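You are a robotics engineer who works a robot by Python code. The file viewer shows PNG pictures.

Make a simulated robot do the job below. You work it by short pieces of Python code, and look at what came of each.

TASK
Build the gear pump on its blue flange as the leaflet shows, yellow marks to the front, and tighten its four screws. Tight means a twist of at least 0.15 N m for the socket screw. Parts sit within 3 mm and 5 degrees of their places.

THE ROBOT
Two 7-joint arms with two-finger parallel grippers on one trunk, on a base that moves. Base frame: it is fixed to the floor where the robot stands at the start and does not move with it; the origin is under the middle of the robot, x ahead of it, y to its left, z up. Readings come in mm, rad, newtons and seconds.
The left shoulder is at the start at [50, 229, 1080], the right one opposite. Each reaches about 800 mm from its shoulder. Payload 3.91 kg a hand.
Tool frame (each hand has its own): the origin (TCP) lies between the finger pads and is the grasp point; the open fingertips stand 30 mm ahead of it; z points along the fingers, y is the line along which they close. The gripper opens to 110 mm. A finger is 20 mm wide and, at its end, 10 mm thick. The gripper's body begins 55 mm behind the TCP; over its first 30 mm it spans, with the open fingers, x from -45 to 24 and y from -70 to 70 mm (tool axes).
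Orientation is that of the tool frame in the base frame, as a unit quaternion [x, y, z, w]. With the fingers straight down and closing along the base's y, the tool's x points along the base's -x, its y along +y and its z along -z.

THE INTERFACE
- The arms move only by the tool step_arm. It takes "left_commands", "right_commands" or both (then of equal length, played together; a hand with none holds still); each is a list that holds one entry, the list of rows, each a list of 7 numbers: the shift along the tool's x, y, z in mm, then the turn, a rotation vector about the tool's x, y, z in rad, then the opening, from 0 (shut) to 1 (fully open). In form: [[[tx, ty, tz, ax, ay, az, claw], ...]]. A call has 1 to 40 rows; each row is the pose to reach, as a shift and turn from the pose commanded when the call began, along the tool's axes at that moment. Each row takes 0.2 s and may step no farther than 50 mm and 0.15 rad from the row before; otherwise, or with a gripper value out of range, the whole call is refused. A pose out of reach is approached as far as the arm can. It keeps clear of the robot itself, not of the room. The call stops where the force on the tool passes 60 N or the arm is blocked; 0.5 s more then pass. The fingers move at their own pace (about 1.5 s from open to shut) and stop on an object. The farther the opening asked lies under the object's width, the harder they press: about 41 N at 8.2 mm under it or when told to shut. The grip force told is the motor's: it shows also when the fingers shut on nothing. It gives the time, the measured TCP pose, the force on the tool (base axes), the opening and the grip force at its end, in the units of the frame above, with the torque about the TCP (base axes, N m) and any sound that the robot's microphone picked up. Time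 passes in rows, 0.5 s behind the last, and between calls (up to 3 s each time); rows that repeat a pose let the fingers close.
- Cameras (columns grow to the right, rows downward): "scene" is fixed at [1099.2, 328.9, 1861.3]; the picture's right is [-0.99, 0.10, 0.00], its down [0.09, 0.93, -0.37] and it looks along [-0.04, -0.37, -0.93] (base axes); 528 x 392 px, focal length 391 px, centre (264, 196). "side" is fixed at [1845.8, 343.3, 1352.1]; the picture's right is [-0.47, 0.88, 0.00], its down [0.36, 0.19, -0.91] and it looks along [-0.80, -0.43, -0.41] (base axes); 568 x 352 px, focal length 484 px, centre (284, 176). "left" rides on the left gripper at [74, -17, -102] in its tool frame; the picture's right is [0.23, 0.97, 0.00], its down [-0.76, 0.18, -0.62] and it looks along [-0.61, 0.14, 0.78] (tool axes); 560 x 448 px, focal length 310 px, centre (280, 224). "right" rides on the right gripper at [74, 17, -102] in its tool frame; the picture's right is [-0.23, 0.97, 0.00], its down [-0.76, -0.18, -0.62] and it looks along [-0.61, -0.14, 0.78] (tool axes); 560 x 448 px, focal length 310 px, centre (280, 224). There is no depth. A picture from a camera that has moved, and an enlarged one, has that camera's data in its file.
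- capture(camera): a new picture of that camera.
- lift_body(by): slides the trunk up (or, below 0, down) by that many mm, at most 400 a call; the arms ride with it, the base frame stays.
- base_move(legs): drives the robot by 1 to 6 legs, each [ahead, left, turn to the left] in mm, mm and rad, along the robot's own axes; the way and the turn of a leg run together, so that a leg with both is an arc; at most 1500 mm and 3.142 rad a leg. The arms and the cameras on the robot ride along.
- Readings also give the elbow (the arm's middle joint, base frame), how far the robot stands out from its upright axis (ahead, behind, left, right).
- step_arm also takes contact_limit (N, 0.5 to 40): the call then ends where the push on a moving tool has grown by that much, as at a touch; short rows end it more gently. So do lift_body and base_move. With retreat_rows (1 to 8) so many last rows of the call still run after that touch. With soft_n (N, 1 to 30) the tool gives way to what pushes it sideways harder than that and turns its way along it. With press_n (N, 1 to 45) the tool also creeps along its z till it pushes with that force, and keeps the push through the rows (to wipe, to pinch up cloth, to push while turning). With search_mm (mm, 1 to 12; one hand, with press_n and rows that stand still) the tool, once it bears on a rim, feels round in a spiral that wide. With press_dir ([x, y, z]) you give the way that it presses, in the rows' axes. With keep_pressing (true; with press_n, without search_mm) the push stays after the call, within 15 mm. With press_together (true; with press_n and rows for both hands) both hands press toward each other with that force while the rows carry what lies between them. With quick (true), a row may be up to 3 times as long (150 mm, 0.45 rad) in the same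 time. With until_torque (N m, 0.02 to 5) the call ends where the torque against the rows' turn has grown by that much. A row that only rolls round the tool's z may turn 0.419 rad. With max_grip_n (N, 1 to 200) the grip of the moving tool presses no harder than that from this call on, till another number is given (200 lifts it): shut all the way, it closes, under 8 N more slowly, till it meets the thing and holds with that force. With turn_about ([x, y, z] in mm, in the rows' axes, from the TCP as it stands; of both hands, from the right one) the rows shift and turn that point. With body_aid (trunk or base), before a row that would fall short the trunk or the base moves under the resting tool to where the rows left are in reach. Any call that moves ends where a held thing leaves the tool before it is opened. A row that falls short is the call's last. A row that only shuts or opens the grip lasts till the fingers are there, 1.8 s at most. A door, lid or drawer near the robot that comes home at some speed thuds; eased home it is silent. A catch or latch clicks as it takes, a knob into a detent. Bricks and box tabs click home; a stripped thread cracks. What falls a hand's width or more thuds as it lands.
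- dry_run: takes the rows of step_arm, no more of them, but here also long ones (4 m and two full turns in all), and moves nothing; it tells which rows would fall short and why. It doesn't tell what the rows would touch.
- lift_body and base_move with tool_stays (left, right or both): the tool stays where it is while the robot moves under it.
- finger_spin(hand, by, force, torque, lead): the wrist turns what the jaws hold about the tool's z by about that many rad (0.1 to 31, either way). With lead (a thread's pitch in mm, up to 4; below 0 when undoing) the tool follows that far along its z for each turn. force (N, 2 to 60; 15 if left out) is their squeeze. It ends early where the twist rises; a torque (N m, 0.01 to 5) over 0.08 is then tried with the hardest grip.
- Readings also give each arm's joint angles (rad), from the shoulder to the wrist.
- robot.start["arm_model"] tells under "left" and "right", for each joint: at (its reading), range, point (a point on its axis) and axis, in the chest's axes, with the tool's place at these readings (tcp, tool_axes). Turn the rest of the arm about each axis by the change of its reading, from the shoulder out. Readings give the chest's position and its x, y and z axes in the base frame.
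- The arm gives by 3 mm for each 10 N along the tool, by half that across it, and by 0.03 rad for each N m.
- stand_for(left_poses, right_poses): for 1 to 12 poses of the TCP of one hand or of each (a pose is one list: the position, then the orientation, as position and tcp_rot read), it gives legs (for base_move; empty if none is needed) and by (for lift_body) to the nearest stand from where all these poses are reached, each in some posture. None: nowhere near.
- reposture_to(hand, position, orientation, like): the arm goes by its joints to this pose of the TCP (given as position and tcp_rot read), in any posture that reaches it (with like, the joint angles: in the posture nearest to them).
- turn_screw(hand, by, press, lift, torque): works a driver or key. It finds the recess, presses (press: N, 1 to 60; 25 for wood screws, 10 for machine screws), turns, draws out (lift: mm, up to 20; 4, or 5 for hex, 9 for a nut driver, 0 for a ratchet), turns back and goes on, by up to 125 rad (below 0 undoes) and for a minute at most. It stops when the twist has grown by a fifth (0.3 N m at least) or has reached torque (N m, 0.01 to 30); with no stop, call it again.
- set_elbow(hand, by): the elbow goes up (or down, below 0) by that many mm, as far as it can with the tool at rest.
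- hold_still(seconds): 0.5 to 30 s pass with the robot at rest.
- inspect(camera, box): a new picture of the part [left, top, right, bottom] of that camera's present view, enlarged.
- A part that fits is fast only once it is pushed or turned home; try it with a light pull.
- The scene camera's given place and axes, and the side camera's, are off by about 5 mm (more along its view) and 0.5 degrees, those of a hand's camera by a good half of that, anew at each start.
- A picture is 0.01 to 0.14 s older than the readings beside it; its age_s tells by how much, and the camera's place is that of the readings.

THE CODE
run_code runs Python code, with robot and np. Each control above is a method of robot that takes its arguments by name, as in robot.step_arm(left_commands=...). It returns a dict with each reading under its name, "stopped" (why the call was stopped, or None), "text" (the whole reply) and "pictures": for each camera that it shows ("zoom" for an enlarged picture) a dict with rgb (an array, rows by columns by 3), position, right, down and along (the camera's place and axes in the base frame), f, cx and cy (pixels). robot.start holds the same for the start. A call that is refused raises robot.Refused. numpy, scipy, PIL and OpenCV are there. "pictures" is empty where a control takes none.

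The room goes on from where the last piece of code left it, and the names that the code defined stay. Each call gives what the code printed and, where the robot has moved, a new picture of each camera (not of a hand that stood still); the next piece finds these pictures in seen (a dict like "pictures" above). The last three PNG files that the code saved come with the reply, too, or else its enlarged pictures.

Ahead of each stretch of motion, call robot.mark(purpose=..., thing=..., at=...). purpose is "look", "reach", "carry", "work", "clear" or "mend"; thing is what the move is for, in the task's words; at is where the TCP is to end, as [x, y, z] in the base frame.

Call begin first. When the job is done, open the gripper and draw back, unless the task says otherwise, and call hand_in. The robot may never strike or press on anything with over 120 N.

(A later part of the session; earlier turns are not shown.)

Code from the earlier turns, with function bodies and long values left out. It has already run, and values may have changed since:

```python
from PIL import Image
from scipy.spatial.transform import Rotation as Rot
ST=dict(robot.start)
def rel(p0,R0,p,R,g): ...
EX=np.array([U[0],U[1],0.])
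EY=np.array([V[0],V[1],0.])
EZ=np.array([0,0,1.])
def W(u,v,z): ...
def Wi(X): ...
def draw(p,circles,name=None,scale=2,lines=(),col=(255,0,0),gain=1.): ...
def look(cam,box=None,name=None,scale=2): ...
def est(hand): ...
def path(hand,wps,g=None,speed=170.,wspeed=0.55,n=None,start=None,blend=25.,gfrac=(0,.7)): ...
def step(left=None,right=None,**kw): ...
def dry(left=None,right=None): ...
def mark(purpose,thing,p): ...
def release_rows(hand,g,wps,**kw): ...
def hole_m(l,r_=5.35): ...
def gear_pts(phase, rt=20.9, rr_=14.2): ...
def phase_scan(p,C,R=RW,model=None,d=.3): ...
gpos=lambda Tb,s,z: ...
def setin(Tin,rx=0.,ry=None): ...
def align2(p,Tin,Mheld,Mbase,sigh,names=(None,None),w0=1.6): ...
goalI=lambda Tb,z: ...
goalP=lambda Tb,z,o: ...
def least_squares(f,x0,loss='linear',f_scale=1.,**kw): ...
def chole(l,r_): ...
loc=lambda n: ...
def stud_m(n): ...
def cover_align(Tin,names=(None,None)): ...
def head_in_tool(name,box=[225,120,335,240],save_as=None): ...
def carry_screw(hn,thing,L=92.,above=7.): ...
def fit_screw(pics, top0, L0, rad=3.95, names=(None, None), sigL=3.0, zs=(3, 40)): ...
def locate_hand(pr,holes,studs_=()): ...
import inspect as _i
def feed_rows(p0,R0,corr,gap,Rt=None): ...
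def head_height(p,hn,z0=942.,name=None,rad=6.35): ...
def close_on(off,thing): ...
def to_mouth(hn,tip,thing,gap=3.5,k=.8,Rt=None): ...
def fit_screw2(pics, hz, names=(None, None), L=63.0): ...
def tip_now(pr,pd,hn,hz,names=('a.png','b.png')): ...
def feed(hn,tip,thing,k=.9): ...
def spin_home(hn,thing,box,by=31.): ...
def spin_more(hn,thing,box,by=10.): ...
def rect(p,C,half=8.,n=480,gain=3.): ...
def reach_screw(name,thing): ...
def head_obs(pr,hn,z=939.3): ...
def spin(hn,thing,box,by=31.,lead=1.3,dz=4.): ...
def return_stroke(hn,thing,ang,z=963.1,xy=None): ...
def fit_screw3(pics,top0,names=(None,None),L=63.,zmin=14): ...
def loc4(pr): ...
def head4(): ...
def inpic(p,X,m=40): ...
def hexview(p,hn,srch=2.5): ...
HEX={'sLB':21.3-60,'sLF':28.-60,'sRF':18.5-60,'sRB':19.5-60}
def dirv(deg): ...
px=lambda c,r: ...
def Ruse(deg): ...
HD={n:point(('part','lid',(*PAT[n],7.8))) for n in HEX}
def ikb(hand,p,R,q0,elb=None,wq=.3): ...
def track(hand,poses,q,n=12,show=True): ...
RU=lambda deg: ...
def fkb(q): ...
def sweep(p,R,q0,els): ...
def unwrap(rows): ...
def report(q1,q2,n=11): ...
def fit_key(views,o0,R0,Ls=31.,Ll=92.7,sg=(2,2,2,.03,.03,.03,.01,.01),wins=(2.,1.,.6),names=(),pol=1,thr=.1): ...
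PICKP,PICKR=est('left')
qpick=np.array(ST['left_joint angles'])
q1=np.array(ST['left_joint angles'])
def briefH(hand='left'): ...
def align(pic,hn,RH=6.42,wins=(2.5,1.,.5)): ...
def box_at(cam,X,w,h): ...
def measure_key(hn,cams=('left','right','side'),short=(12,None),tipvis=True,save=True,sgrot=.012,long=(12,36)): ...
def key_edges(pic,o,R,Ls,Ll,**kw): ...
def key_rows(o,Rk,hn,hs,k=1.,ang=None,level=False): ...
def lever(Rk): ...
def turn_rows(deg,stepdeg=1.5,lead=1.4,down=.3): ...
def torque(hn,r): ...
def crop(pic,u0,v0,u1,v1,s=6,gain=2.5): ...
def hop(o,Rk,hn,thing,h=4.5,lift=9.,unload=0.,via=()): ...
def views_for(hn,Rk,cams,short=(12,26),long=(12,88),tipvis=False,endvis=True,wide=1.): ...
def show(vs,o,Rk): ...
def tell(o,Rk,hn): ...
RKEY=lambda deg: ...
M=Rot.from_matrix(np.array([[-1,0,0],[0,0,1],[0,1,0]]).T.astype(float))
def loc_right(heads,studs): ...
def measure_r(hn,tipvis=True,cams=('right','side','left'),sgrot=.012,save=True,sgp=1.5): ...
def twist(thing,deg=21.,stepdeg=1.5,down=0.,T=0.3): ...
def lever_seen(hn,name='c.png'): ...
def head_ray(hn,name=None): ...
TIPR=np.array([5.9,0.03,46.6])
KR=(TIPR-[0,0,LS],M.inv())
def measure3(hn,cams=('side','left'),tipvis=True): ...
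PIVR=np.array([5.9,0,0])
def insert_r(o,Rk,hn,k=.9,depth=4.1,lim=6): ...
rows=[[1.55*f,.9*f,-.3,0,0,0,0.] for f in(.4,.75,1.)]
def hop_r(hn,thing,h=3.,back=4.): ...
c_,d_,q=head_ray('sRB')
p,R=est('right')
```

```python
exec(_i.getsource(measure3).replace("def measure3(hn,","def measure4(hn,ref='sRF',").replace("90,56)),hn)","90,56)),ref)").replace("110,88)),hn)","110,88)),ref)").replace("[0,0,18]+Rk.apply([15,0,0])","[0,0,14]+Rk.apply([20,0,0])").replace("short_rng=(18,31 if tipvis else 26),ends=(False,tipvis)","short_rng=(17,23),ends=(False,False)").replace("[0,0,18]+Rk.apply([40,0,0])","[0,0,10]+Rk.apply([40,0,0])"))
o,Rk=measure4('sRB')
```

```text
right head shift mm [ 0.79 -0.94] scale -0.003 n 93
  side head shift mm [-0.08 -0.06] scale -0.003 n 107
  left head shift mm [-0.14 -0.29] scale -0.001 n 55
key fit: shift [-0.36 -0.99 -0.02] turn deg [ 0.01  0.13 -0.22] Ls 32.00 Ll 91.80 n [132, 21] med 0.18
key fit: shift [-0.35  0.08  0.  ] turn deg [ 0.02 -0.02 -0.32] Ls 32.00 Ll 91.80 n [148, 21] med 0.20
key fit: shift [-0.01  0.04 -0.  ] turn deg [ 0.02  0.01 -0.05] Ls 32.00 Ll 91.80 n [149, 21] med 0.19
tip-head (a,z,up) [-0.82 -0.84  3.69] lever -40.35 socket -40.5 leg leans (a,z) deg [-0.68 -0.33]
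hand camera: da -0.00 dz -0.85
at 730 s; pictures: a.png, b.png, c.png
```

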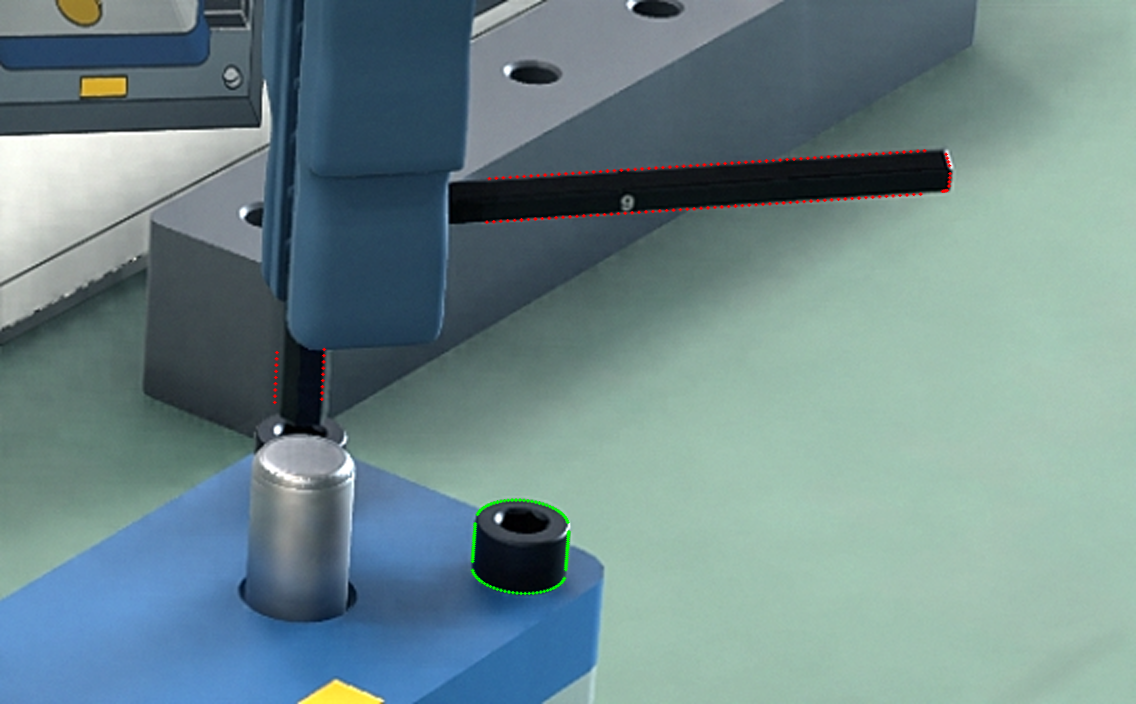

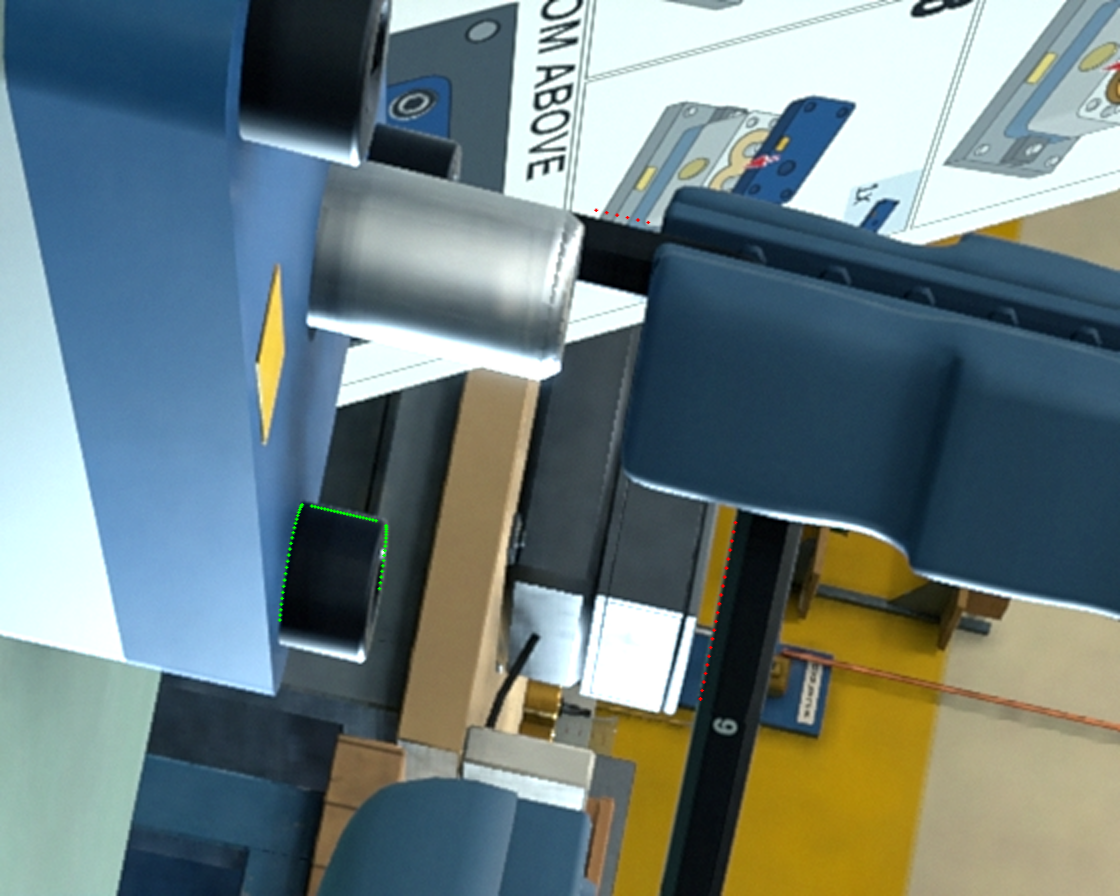

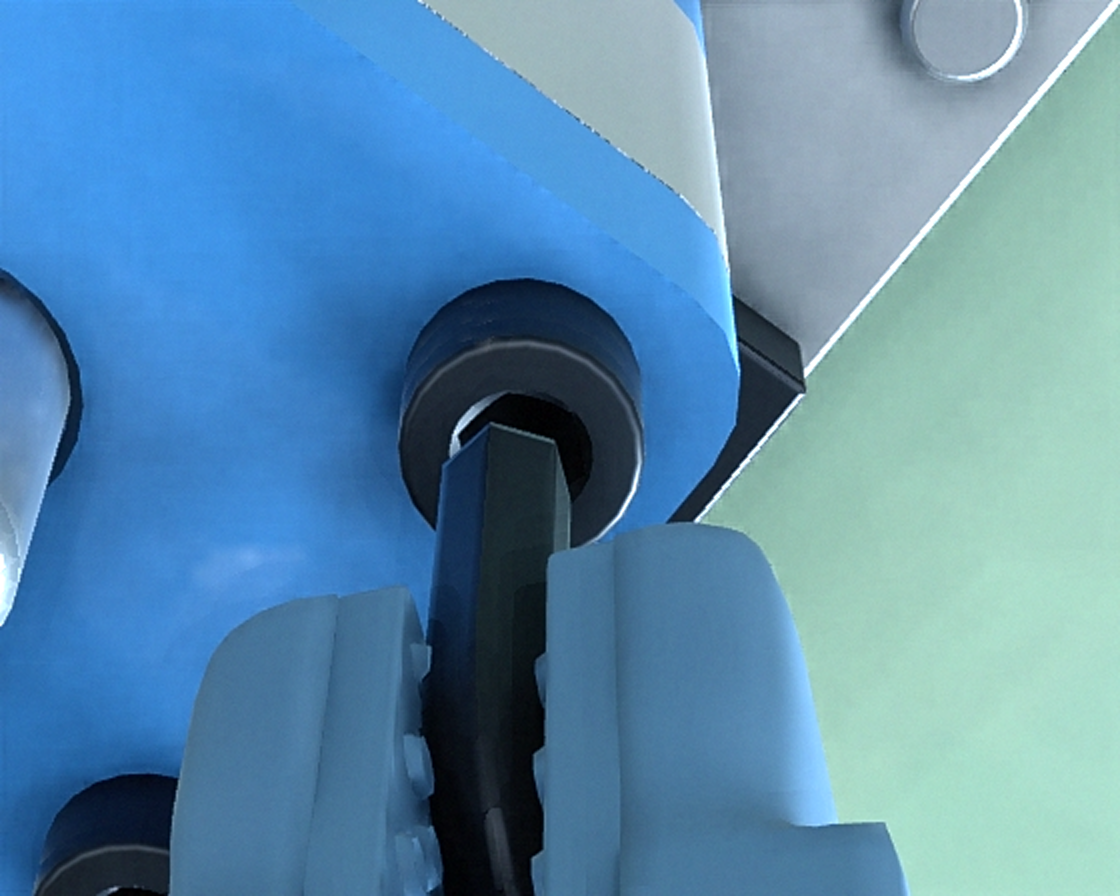

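```python
import inspect as _ins
briefH()
```

```text
tcp [-125.77 -118.67  975.31] lever -45.22 y leans (along a, along z) deg [-0.17  0.27] elbow [-470. -410. 1124.]
at 730 s; pictures: none, as the robot has not moved
```

```python
p,R=est('right')
print(Wi(p), R.as_quat())
tip=p+R.apply(TIPR); print('tip-head',Wi(tip)-Wi(HD['sRB']))
ds=[.5,1.7,2.9,4.1,5.3,6.5,7.8]
rows=[[0.,0.8,float(d),0,0,0,0.] for d in ds]
mark('carry','hex key',p+R.apply([0,.8,7.8]))
r=step(right=rows,contact_limit=6)
p2,R2=est('right'); print(Wi(p2),'down',p[2]-p2[2])
```

```text
[ 46.612  13.567 988.733] [ 0.888 -0.46  -0.002  0.002]
tip-head [-0.316  0.28   2.821]
t 732.1 stopped: None
right uvz [ 47.03  13.73 981.68] yaw -130.24 lean [0.02 0.12] w 5.3 grip 40.7 F [-0.4 -0.6  1.1] T [0.02, -0.04, 0.01] q [1.484, 0.454, -1.408, 1.749, -1.628, 1.707, 0.625]
  >> right joints allow a turn about the tool's z of: [2.443, -3.491]
[ 47.027  13.728 981.676] down 7.057214889721422
at 732 s; pictures: scene, right, side
```

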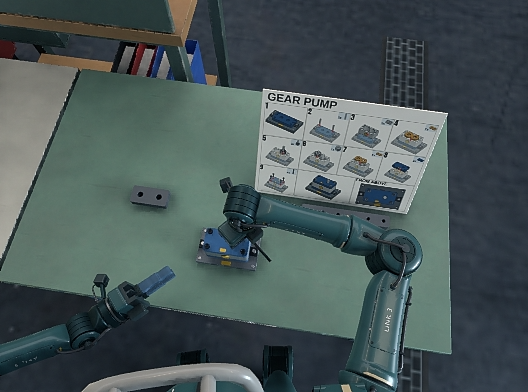

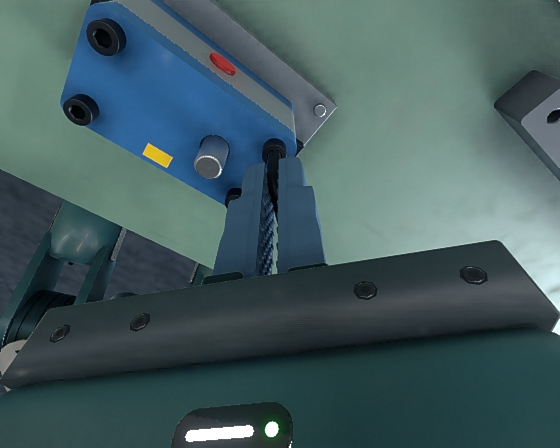

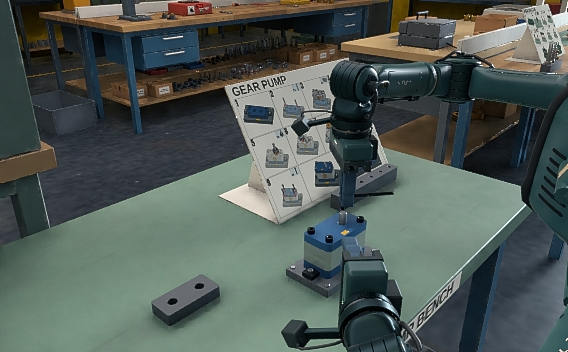

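```python
look('right',box_at('right',HD['sRB'],70,56),'a.png')
look('side',box_at('side',HD['sRB'],70,56),'b.png')
```

```text
at 732 s; pictures: a.png, b.png
```

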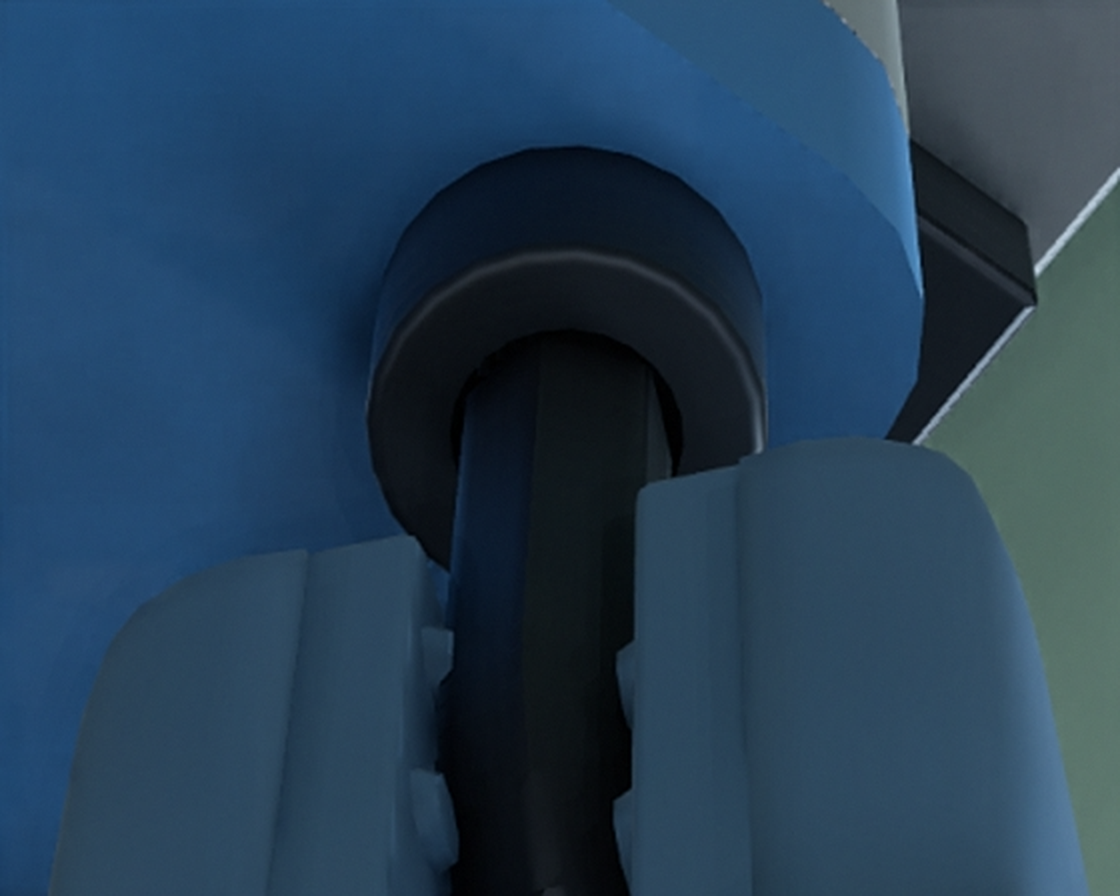

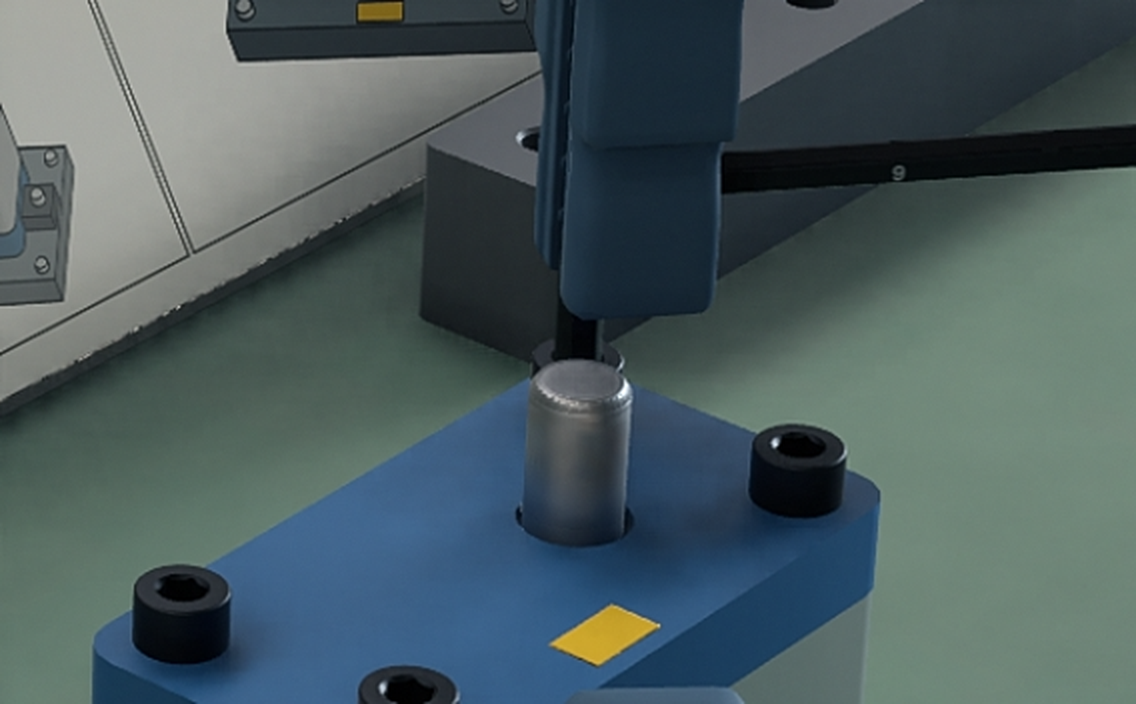

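```python
r=twist('screw 4',down=0.)
print(r['text'][:700])
```

```text
t 734.3 stopped: stopped in row 8 (right hand): the torque grew by the amount asked; the commanded pose is now the measured one
right uvz [ 46.26  13.67 981.4 ] yaw -141.03 lean [-0.03 -0.18] w 5.4 grip 41.4 F [-0.   0.1 -0.5] T [0.01, -0.05, 0.14] q [1.478, 0.452, -1.403, 1.745, -1.627, 1.71, 0.812]
  >> right joints allow a turn about the tool's z of: [2.269, -3.665]
  >> stopped in row 8 (right hand): the torque grew by the amount asked; the commanded pose is now the measured one
hand turned 10.8 deg
t: 734.3
left_position: [1316.8, 160.0, 975.7]
left_tcp_rot: [0.615, -0.352, -0.352, 0.611]
left_wrist_force: [-0.4, 0.5, 0.3]
left_ft_torque: [0.01, -0.01, 0.01]
left_gripper_width: 25.5
left_finger_force: 0.1
left_joint angles: [1.299, 1.342, -2.079, 2.361, -1.798, -0.496, 1.201]
left_elbow: [1722.5, 356.2, 1123.5]
right_position: [1117.0, 75.4, 982.1]
right_tcp_rot: [0.841, -0.541, 0.0, -0.001]
right_wrist_force: [0.0, -0.1, -0.5]
right_ft_torque: [0.01, -0.05, 0.14]
right_gripper_width: 5.4
right_finger_force: 41.4
right_joint angles: [1.478, 0.452, -1.403, 1.745, -1.627, 1.71, 0.812]
right_elbow: [840.9, 190.6, 1131.0]
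right joints allow a turn about the tool's z of: [2.269, -3.665]
tru
at 734 s; pictures: scene, right, side
```

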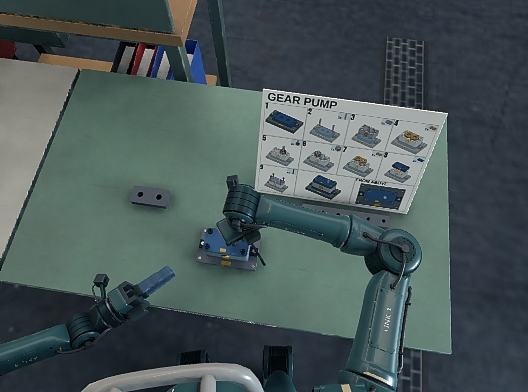

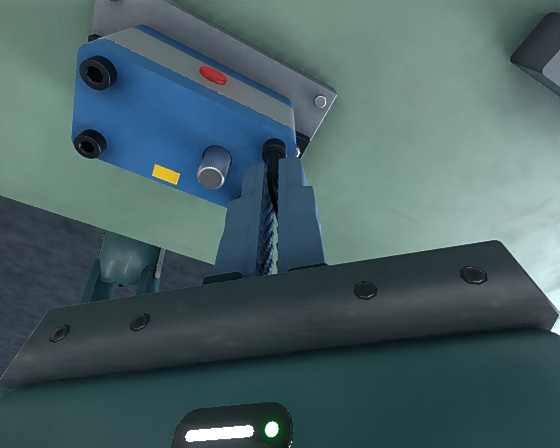

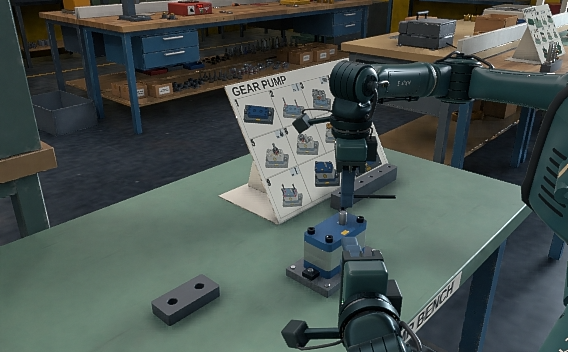

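```python
pl,Rl=est('left'); p,R=est('right')
print('left',Wi(pl),[np.round([Rl.apply(a)@EX,Rl.apply(a)@EY,Rl.apply(a)@EZ],3) for a in np.eye(3)])
Rt=RKEY(-45.2)*M
def tcp_for(k): return pl+Rl.apply(k)-Rt.apply(KR[0])
pre=tcp_for([51,0,62]); tgt=tcp_for([51,0,26])
print(Wi(pre),Wi(tgt))
Rb=R*Rot.from_rotvec([0,0,-np.radians(4)]); pb=p+R.apply(PIVR)-Rb.apply(PIVR)
s=pb+[0,0,9.]
wps=[(pb+[0,0,38.],Rb),(W(-55,-14,1017),Rt),(pre,Rt),(tgt,Rt)]
rows=path('right',wps,speed=110,blend=16,start=(s,Rb))
pts=[s+Rb.apply(w[:3]) for w in rows]
for w,x in zip(rows,pts):
    Rr=Rb*Rot.from_rotvec(w[3:6]); print(np.round(Wi(x+Rr.apply(TIPR)),1), np.round(Rl.inv().apply(x+Rr.apply(KR[0])-pl),1))
rr=[rel(p,R,x,Rb*Rot.from_rotvec(w[3:6]),0.) for w,x in zip(rows,pts)]
print(dry(right=rr))
print(robot.dry_run(right_commands=[rr])['text'])
```

```text
left [-125.883 -118.419  975.358] [array([-0.704,  0.71 , -0.003]), array([0.002, 0.005, 1.   ]), array([ 0.71 ,  0.704, -0.005])]
[-113.642  -42.757  989.53 ] [-139.202  -68.108  989.701]
[ 42.5  18.1 948.4] [-21.6   6.  215.8]
[ 42.3  18.1 961.9] [-21.5  19.5 215.5]
[ 31.6  15.1 972.3] [-16.1  29.9 205.7]
[  9.6   9.1 972. ] [ -4.9  29.5 185.9]
[-12.6   3.  971.5] [  6.4  28.9 165.8]
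[-34.8  -3.1 971. ] [ 17.7  28.4 145.8]
[-56.5  -9.6 969.4] [ 28.4  26.7 125.7]
[-76.3 -18.2 962.4] [ 36.2  19.6 105.7]
[-95.3 -27.5 953.5] [43.  10.6 85.7]
[-114.   -37.5  945.4] [49.1  2.5 65.4]
[-130.3  -51.   943. ] [51.  -0.  44.4]
[-140.1  -60.7  943.1] [51.  -0.  30.6]
[-143.3  -63.9  943.1] [51. -0. 26.]
dry: every row is in reach
True
every row is in reach
at 734 s; pictures: scene, side
```

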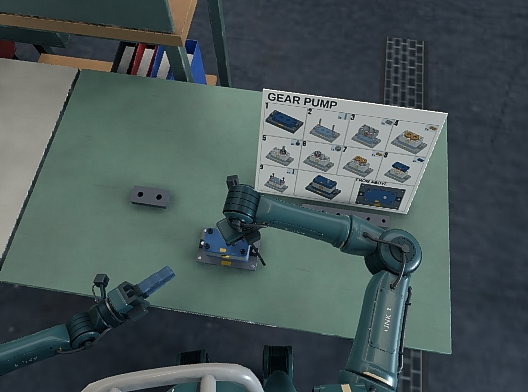

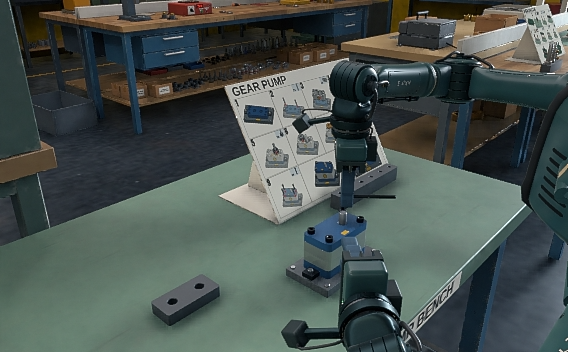

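```python
rows=[rel(p,R,pb,Rb,0.)]+[rel(p,R,pb+[0,0,z],Rb,0.) for z in(2.,5.5,9.)]
mark('carry','hex key',pb+[0,0,9.]); r=step(right=rows,contact_limit=10)
if r['stopped'] is None and 4.5<r['right_gripper_width']<6.2:
    rows=path('right',wps,speed=110,blend=16)
    mark('carry','hex key',tgt); r=step(right=rows)
    pl,Rl=est('left'); p,R=est('right')
    print('corner in left',Rl.inv().apply(p+R.apply(KR[0])-pl), 'lever in left',Rl.inv().apply(R.apply([-1,0,0])),'short',Rl.inv().apply(R.apply([0,0,1])))
```

```text
t 735.5 stopped: None
right uvz [ 46.65  13.42 990.48] yaw -136.81 lean [ 0.03 -0.24] w 5.3 grip 41.0 F [ 0.4  0.  -0.5] T [-0.02, 0.0, 0.02] q [1.494, 0.45, -1.395, 1.744, -1.611, 1.723, 0.74]
  >> right joints allow a turn about the tool's z of: [2.269, -3.665]
t 738.3 stopped: None
right uvz [-138.61  -69.1   986.72] yaw -134.89 lean [0.14 0.03] w 5.3 grip 41.2 F [ 0.2 -0.4 -0.4] T [0.0, 0.0, 0.0] q [1.532, -0.147, -1.452, 1.351, -1.635, 1.686, 0.915]
  >> right joints allow a turn about the tool's z of: [2.094, -3.84]
corner in left [49.913 -2.991 25.865] lever in left [-1.    -0.001  0.006] short [ 0.001 -1.     0.007]
at 738 s; pictures: scene, right, side
```

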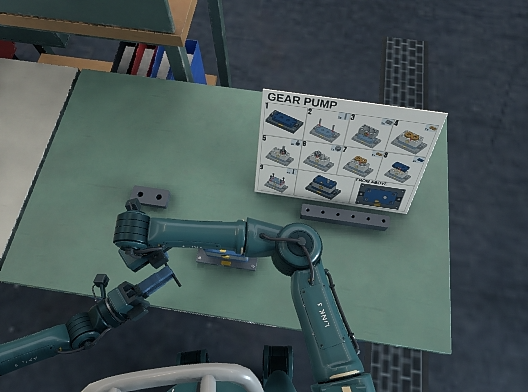

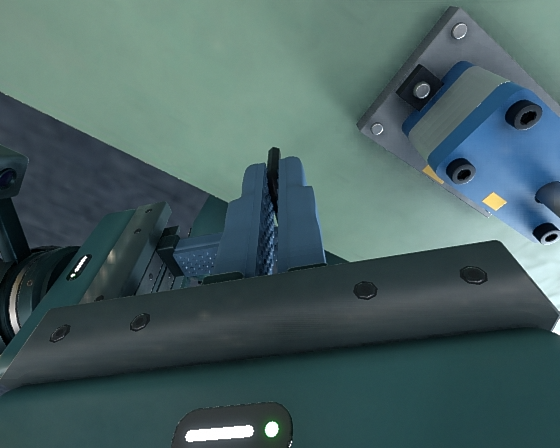

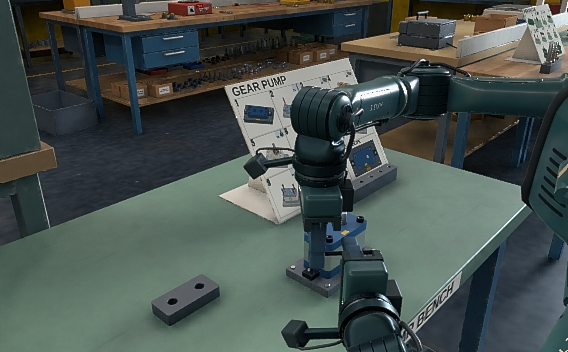

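```python
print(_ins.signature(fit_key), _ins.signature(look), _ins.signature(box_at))
pl,Rl=est('left'); p,R=est('right')
c=pl+Rl.apply([20,0,26])
pic=look('left',box_at('left',c,200,160),'a.png')
from PIL import Image, ImageDraw
def proj_(pic,X):
    d=np.array(X)-np.array(pic['position']); z=d@np.array(pic['along'])
    return np.array([pic['cx']+pic['f']*(d@np.array(pic['right']))/z, pic['cy']+pic['f']*(d@np.array(pic['down']))/z])
print(type(pic))
im=Image.fromarray(np.array(pic['rgb']).astype('uint8')); d=ImageDraw.Draw(im)
co=p+R.apply(KR[0]); A=[p+R.apply(TIPR),co,co+R.apply([-92,0,0])]
d.line([tuple(proj_(pic,x)) for x in A],fill=(255,0,0),width=1)
B=[pl+Rl.apply(x) for x in([50,-32,26],[50,0,26],[-42,0,26])]
d.line([tuple(proj_(pic,x)) for x in B],fill=(255,255,0),width=1)
im.save('a.png')
look('scene',box_at('scene',c,90,66),'b.png')
```

```text
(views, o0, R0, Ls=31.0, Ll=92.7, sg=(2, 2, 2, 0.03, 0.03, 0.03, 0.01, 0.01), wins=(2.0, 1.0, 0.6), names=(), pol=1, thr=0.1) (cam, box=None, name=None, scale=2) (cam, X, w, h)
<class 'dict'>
at 738 s; pictures: a.png, b.png
```

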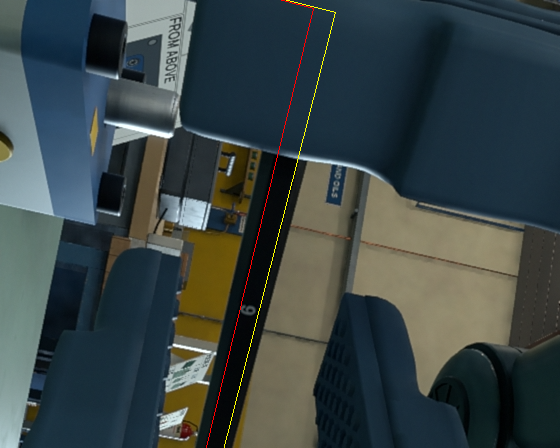

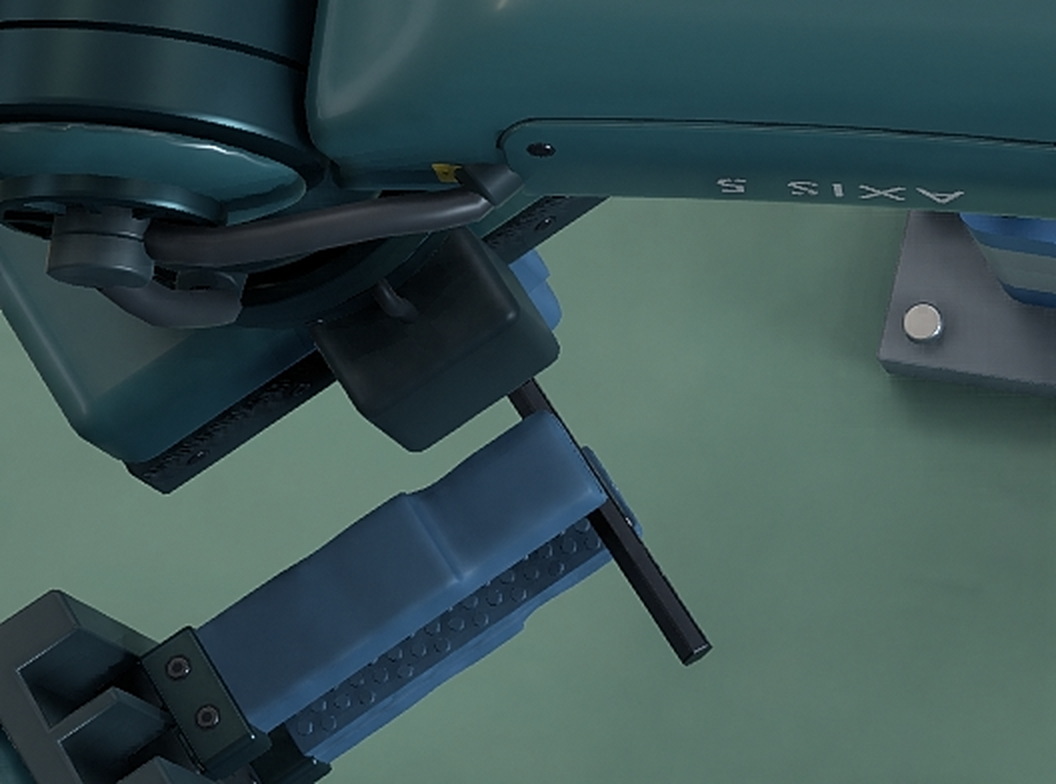

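```python
mark('reach','hex key',pl)
r=step(left=[[0,0,0,0,0,0,18/110],[0,0,0,0,0,0,10/110],[0,0,0,0,0,0,0.],[0,0,0,0,0,0,0.]],right=[[0,0,-2.,0,0,0,0.]])
pl,Rl=est('left'); p,R=est('right')
print('corner in left',Rl.inv().apply(p+R.apply(KR[0])-pl))
look('left',box_at('left',pl+Rl.apply([10,0,26]),200,160),'a.png')
look('scene',box_at('scene',pl+Rl.apply([10,0,26]),60,44),'b.png')
```

```text
t 739.6 stopped: None
left uvz [-125.91 -118.39  975.5 ] yaw -135.20 lean [40.66 40.37] w 5.8 grip 41.3 F [0.1 0.7 0.6] T [0.05, 0.06, 0.0] q [1.299, 1.342, -2.079, 2.361, -1.798, -0.497, 1.203]
right uvz [-138.52  -68.38  989.33] yaw -134.97 lean [-0.02  0.16] w 5.3 grip 41.1 F [ 0.3  0.5 -0.9] T [-0.11, -0.01, 0.04] q [1.536, -0.145, -1.449, 1.353, -1.635, 1.688, 0.915]
  >> left_mean force: [0.15, 0.27, 0.65]
  >> right_mean force: [-0.24, 0.31, -0.85]
  >> left joints allow a turn about the tool's z of: [4.189, -1.745]
  >> right joints allow a turn about the tool's z of: [2.094, -3.84]
corner in left [50.315 -0.447 26.325]
at 740 s; pictures: scene, left, side, a.png, b.png
```

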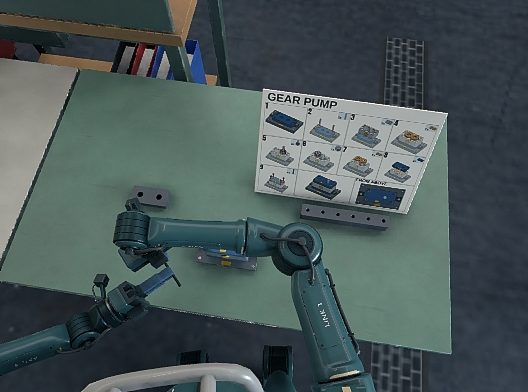

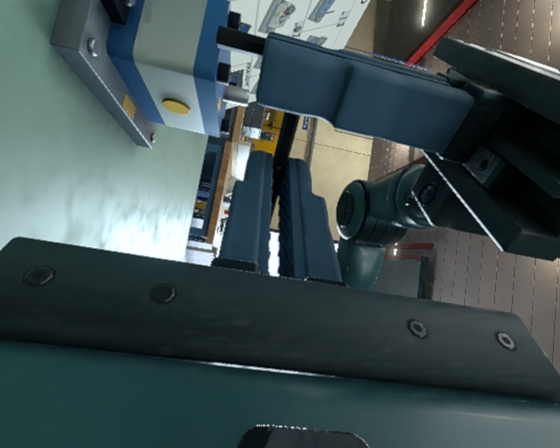

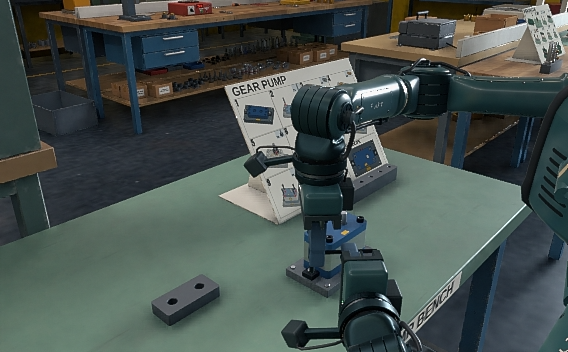

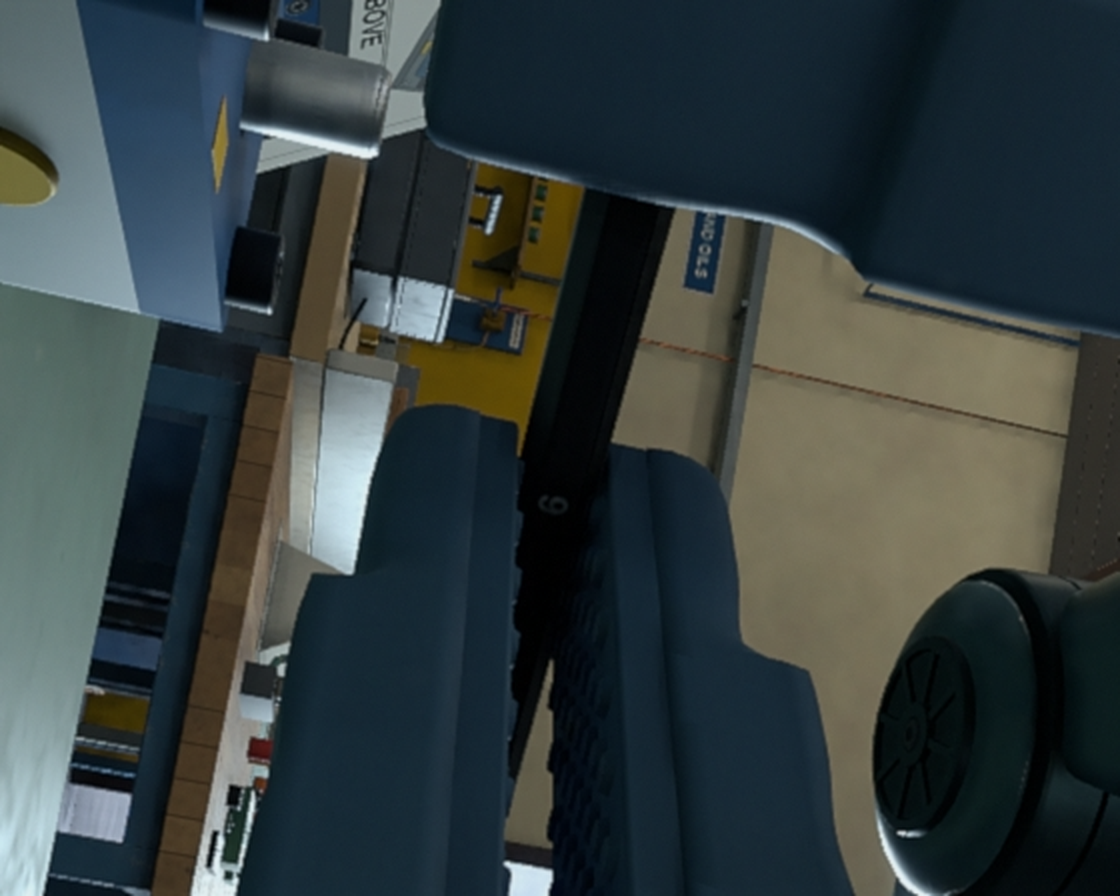

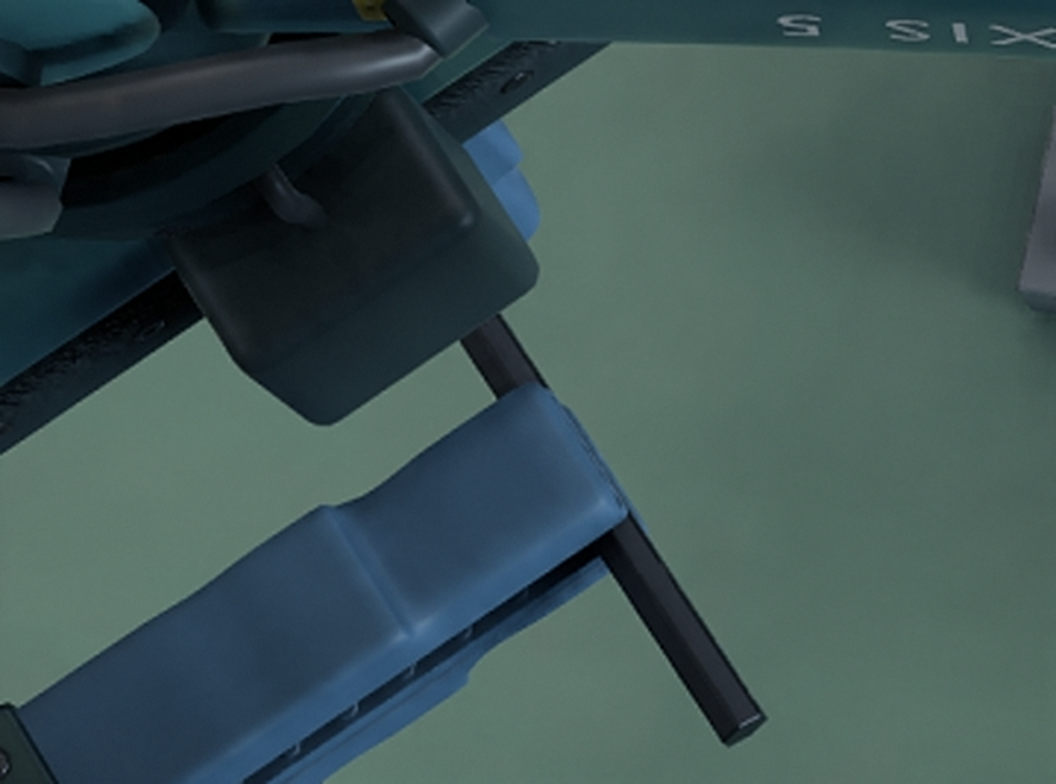

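```python
p,R=est('right')
end=W(190,-70,1060)
rows=release_rows('right',24/110,[(p+[0,0,50.],R),(end,R)],speed=190,blend=22)
if dry(right=rows):
    mark('clear','hex key',end); r=step(right=rows)
print(r['left_gripper_width'],r['left_finger_force'])
pl,Rl=est('left')
look('left',box_at('left',pl+Rl.apply([30,-8,26]),300,240),'a.png')
look('scene',box_at('scene',pl+Rl.apply([10,0,26]),60,44),'b.png')
```

```text
dry: every row is in reach
t 743.0 stopped: None
right uvz [ 191.22  -68.85 1063.03] yaw -134.90 lean [-0.12  0.12] w 24.5 grip 0.1 F [-0.2 -0.1  0.4] T [-0.02, -0.04, 0.0] q [1.653, 0.953, -1.29, 2.258, -1.309, 1.805, 0.766]
  >> right joints allow a turn about the tool's z of: [2.269, -3.665]
5.8 40.4
at 743 s; pictures: scene, right, side, a.png, b.png
```

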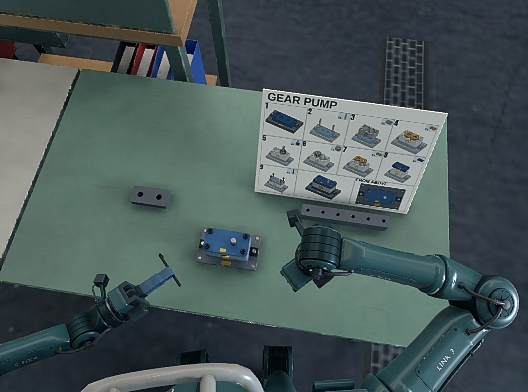

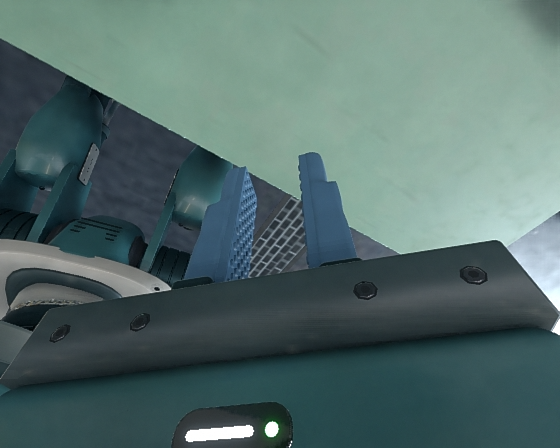

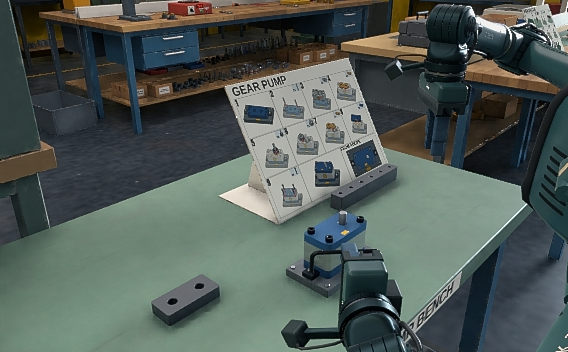

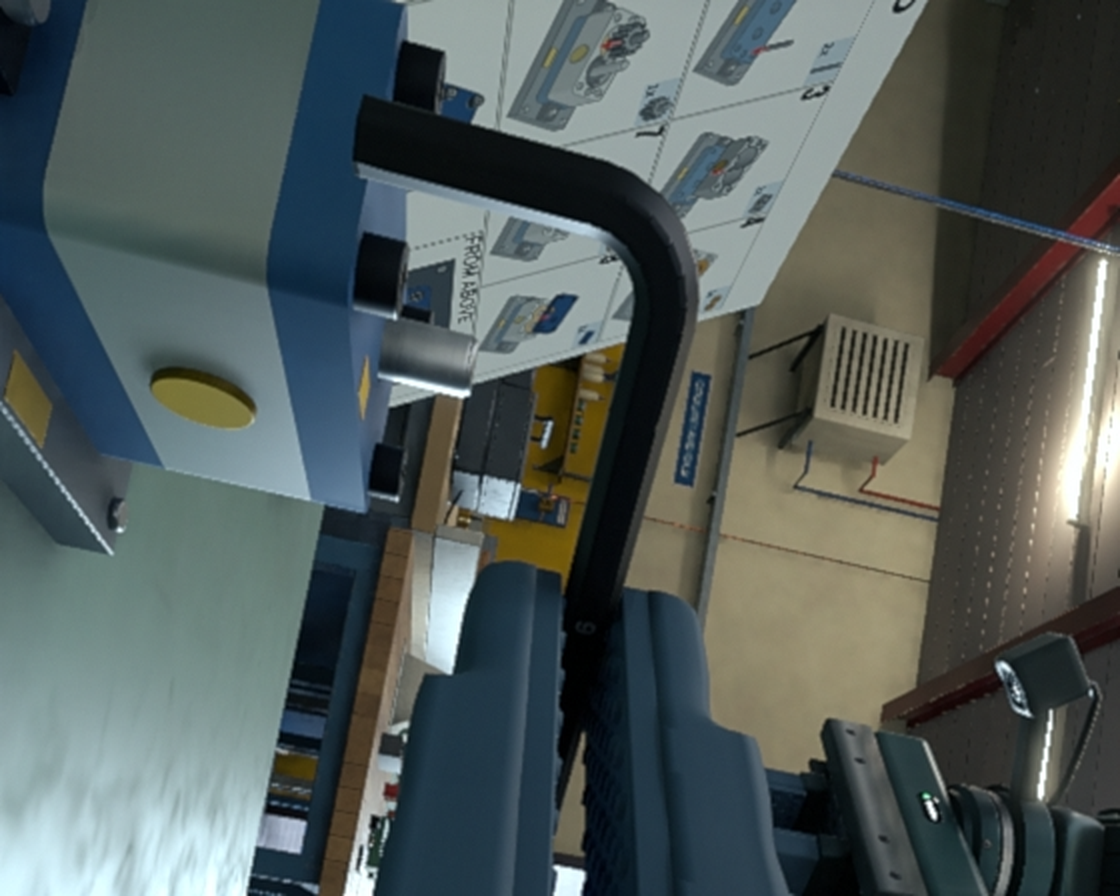

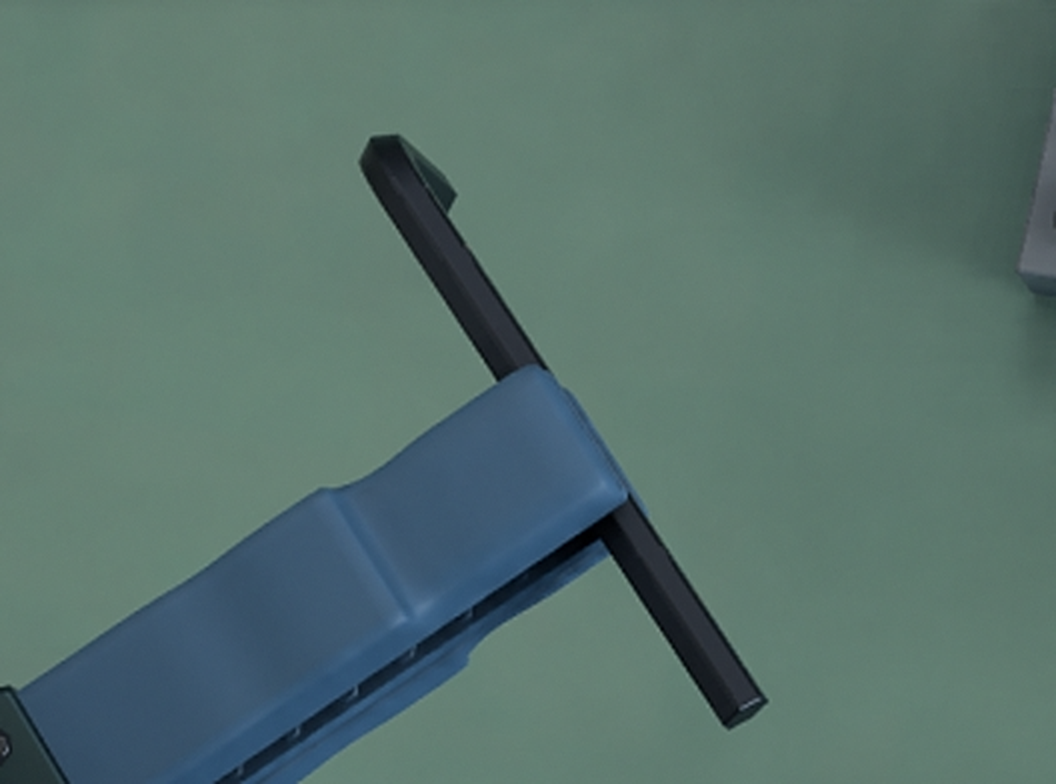

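```python
print(Wi(PICKP),PICKR.as_quat(),np.round(qpick,3),np.round(q1,3))
print([k for k in ST])
print(ST['left_joint angles'])
print([ (j['range']) for j in robot.start['arm_model']['left']['joints']] if 'joints' in robot.start['arm_model']['left'] else robot.start['arm_model']['left'])
```

```text
[-268.472    2.146  880.569] [ 0.861  0.508 -0.     0.001] [ 1.428  0.817 -1.632  1.609 -1.677  1.408 -2.8  ] [ 1.665  0.824 -1.492  1.627 -1.499  1.712 -2.794]
['stopped', 'text', 't', 'left_position', 'left_tcp_rot', 'left_wrist_force', 'left_ft_torque', 'left_gripper_width', 'left_finger_force', 'left_joint angles', 'left_elbow', 'right_position', 'right_tcp_rot', 'right_wrist_force', 'right_ft_torque', 'right_gripper_width', 'right_finger_force', 'right_joint angles', 'right_elbow', 'trunk travel left (down, up)', 'robot x, y, heading', 'stands out', 'chest position', 'chest axes', 'pictures', 'arm_model', 'cut short', "left joints allow a turn about the tool's z of", "right joints allow a turn about the tool's z of", 'left_mean force', 'right_mean force', 'stopped in row 13 (right hand)', 'stopped in row 11 (right hand)', 'stopped in row 6 (left hand)', 'stopped in row 19 (right hand)', 'fingers rolled', 'strokes', 'stopped in row 18 (right hand)', 'stopped in row 17 (right hand)', 'stopped in row 10 (left hand)', 'stopped in row 8 (left hand)', 'stopped in row 7 (right hand)', 'stopped in row 6 (right hand)', 'stopped in row 8 (right hand)']
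[1.3, 1.337, -2.086, 2.356, -1.799, -0.503, 1.199]
{'at': [1.89979, 0.61732, -1.36589, 1.8134, -1.20009, 1.87675, -1.85825], 'range': [[-1.15192, 2.96706], [-0.40143, 2.56563], [-2.56563, 2.56563], [0.03491, 2.51327], [-2.86234, 2.86234], [-2.00713, 2.00713], [-3.00197, 3.00197]], 'point': [[50.0, 164.6, 0.0], [50.0, 229.0, 0.0], [121.8, 282.8, 24.5], [298.6, 392.5, 89.2], [341.9, 312.1, 125.0], [397.3, 125.7, 186.5], [397.3, 125.7, 131.5]], 'axis': [[0.0, -1.0, 0.0], [-0.323, 0.0, 0.9464], [-0.7717, -0.5789, -0.2634], [0.4278, -0.1659, -0.8885], [-0.2715, 0.9141, -0.3013], [0.9586, 0.2848, 0.0005], [-0.0005, 0.0, 1.0]], 'slides': [False, False, False, False, False, False, False], 'tcp': [397.4, 125.7, -3.5], 'tool_axes': [[-1.0, -0.0014, -0.0005], [-0.0014, 1.0, 0.0], [0.0005, 0.0, -1.0]]}
at 743 s; pictures: none, as the robot has not moved
```

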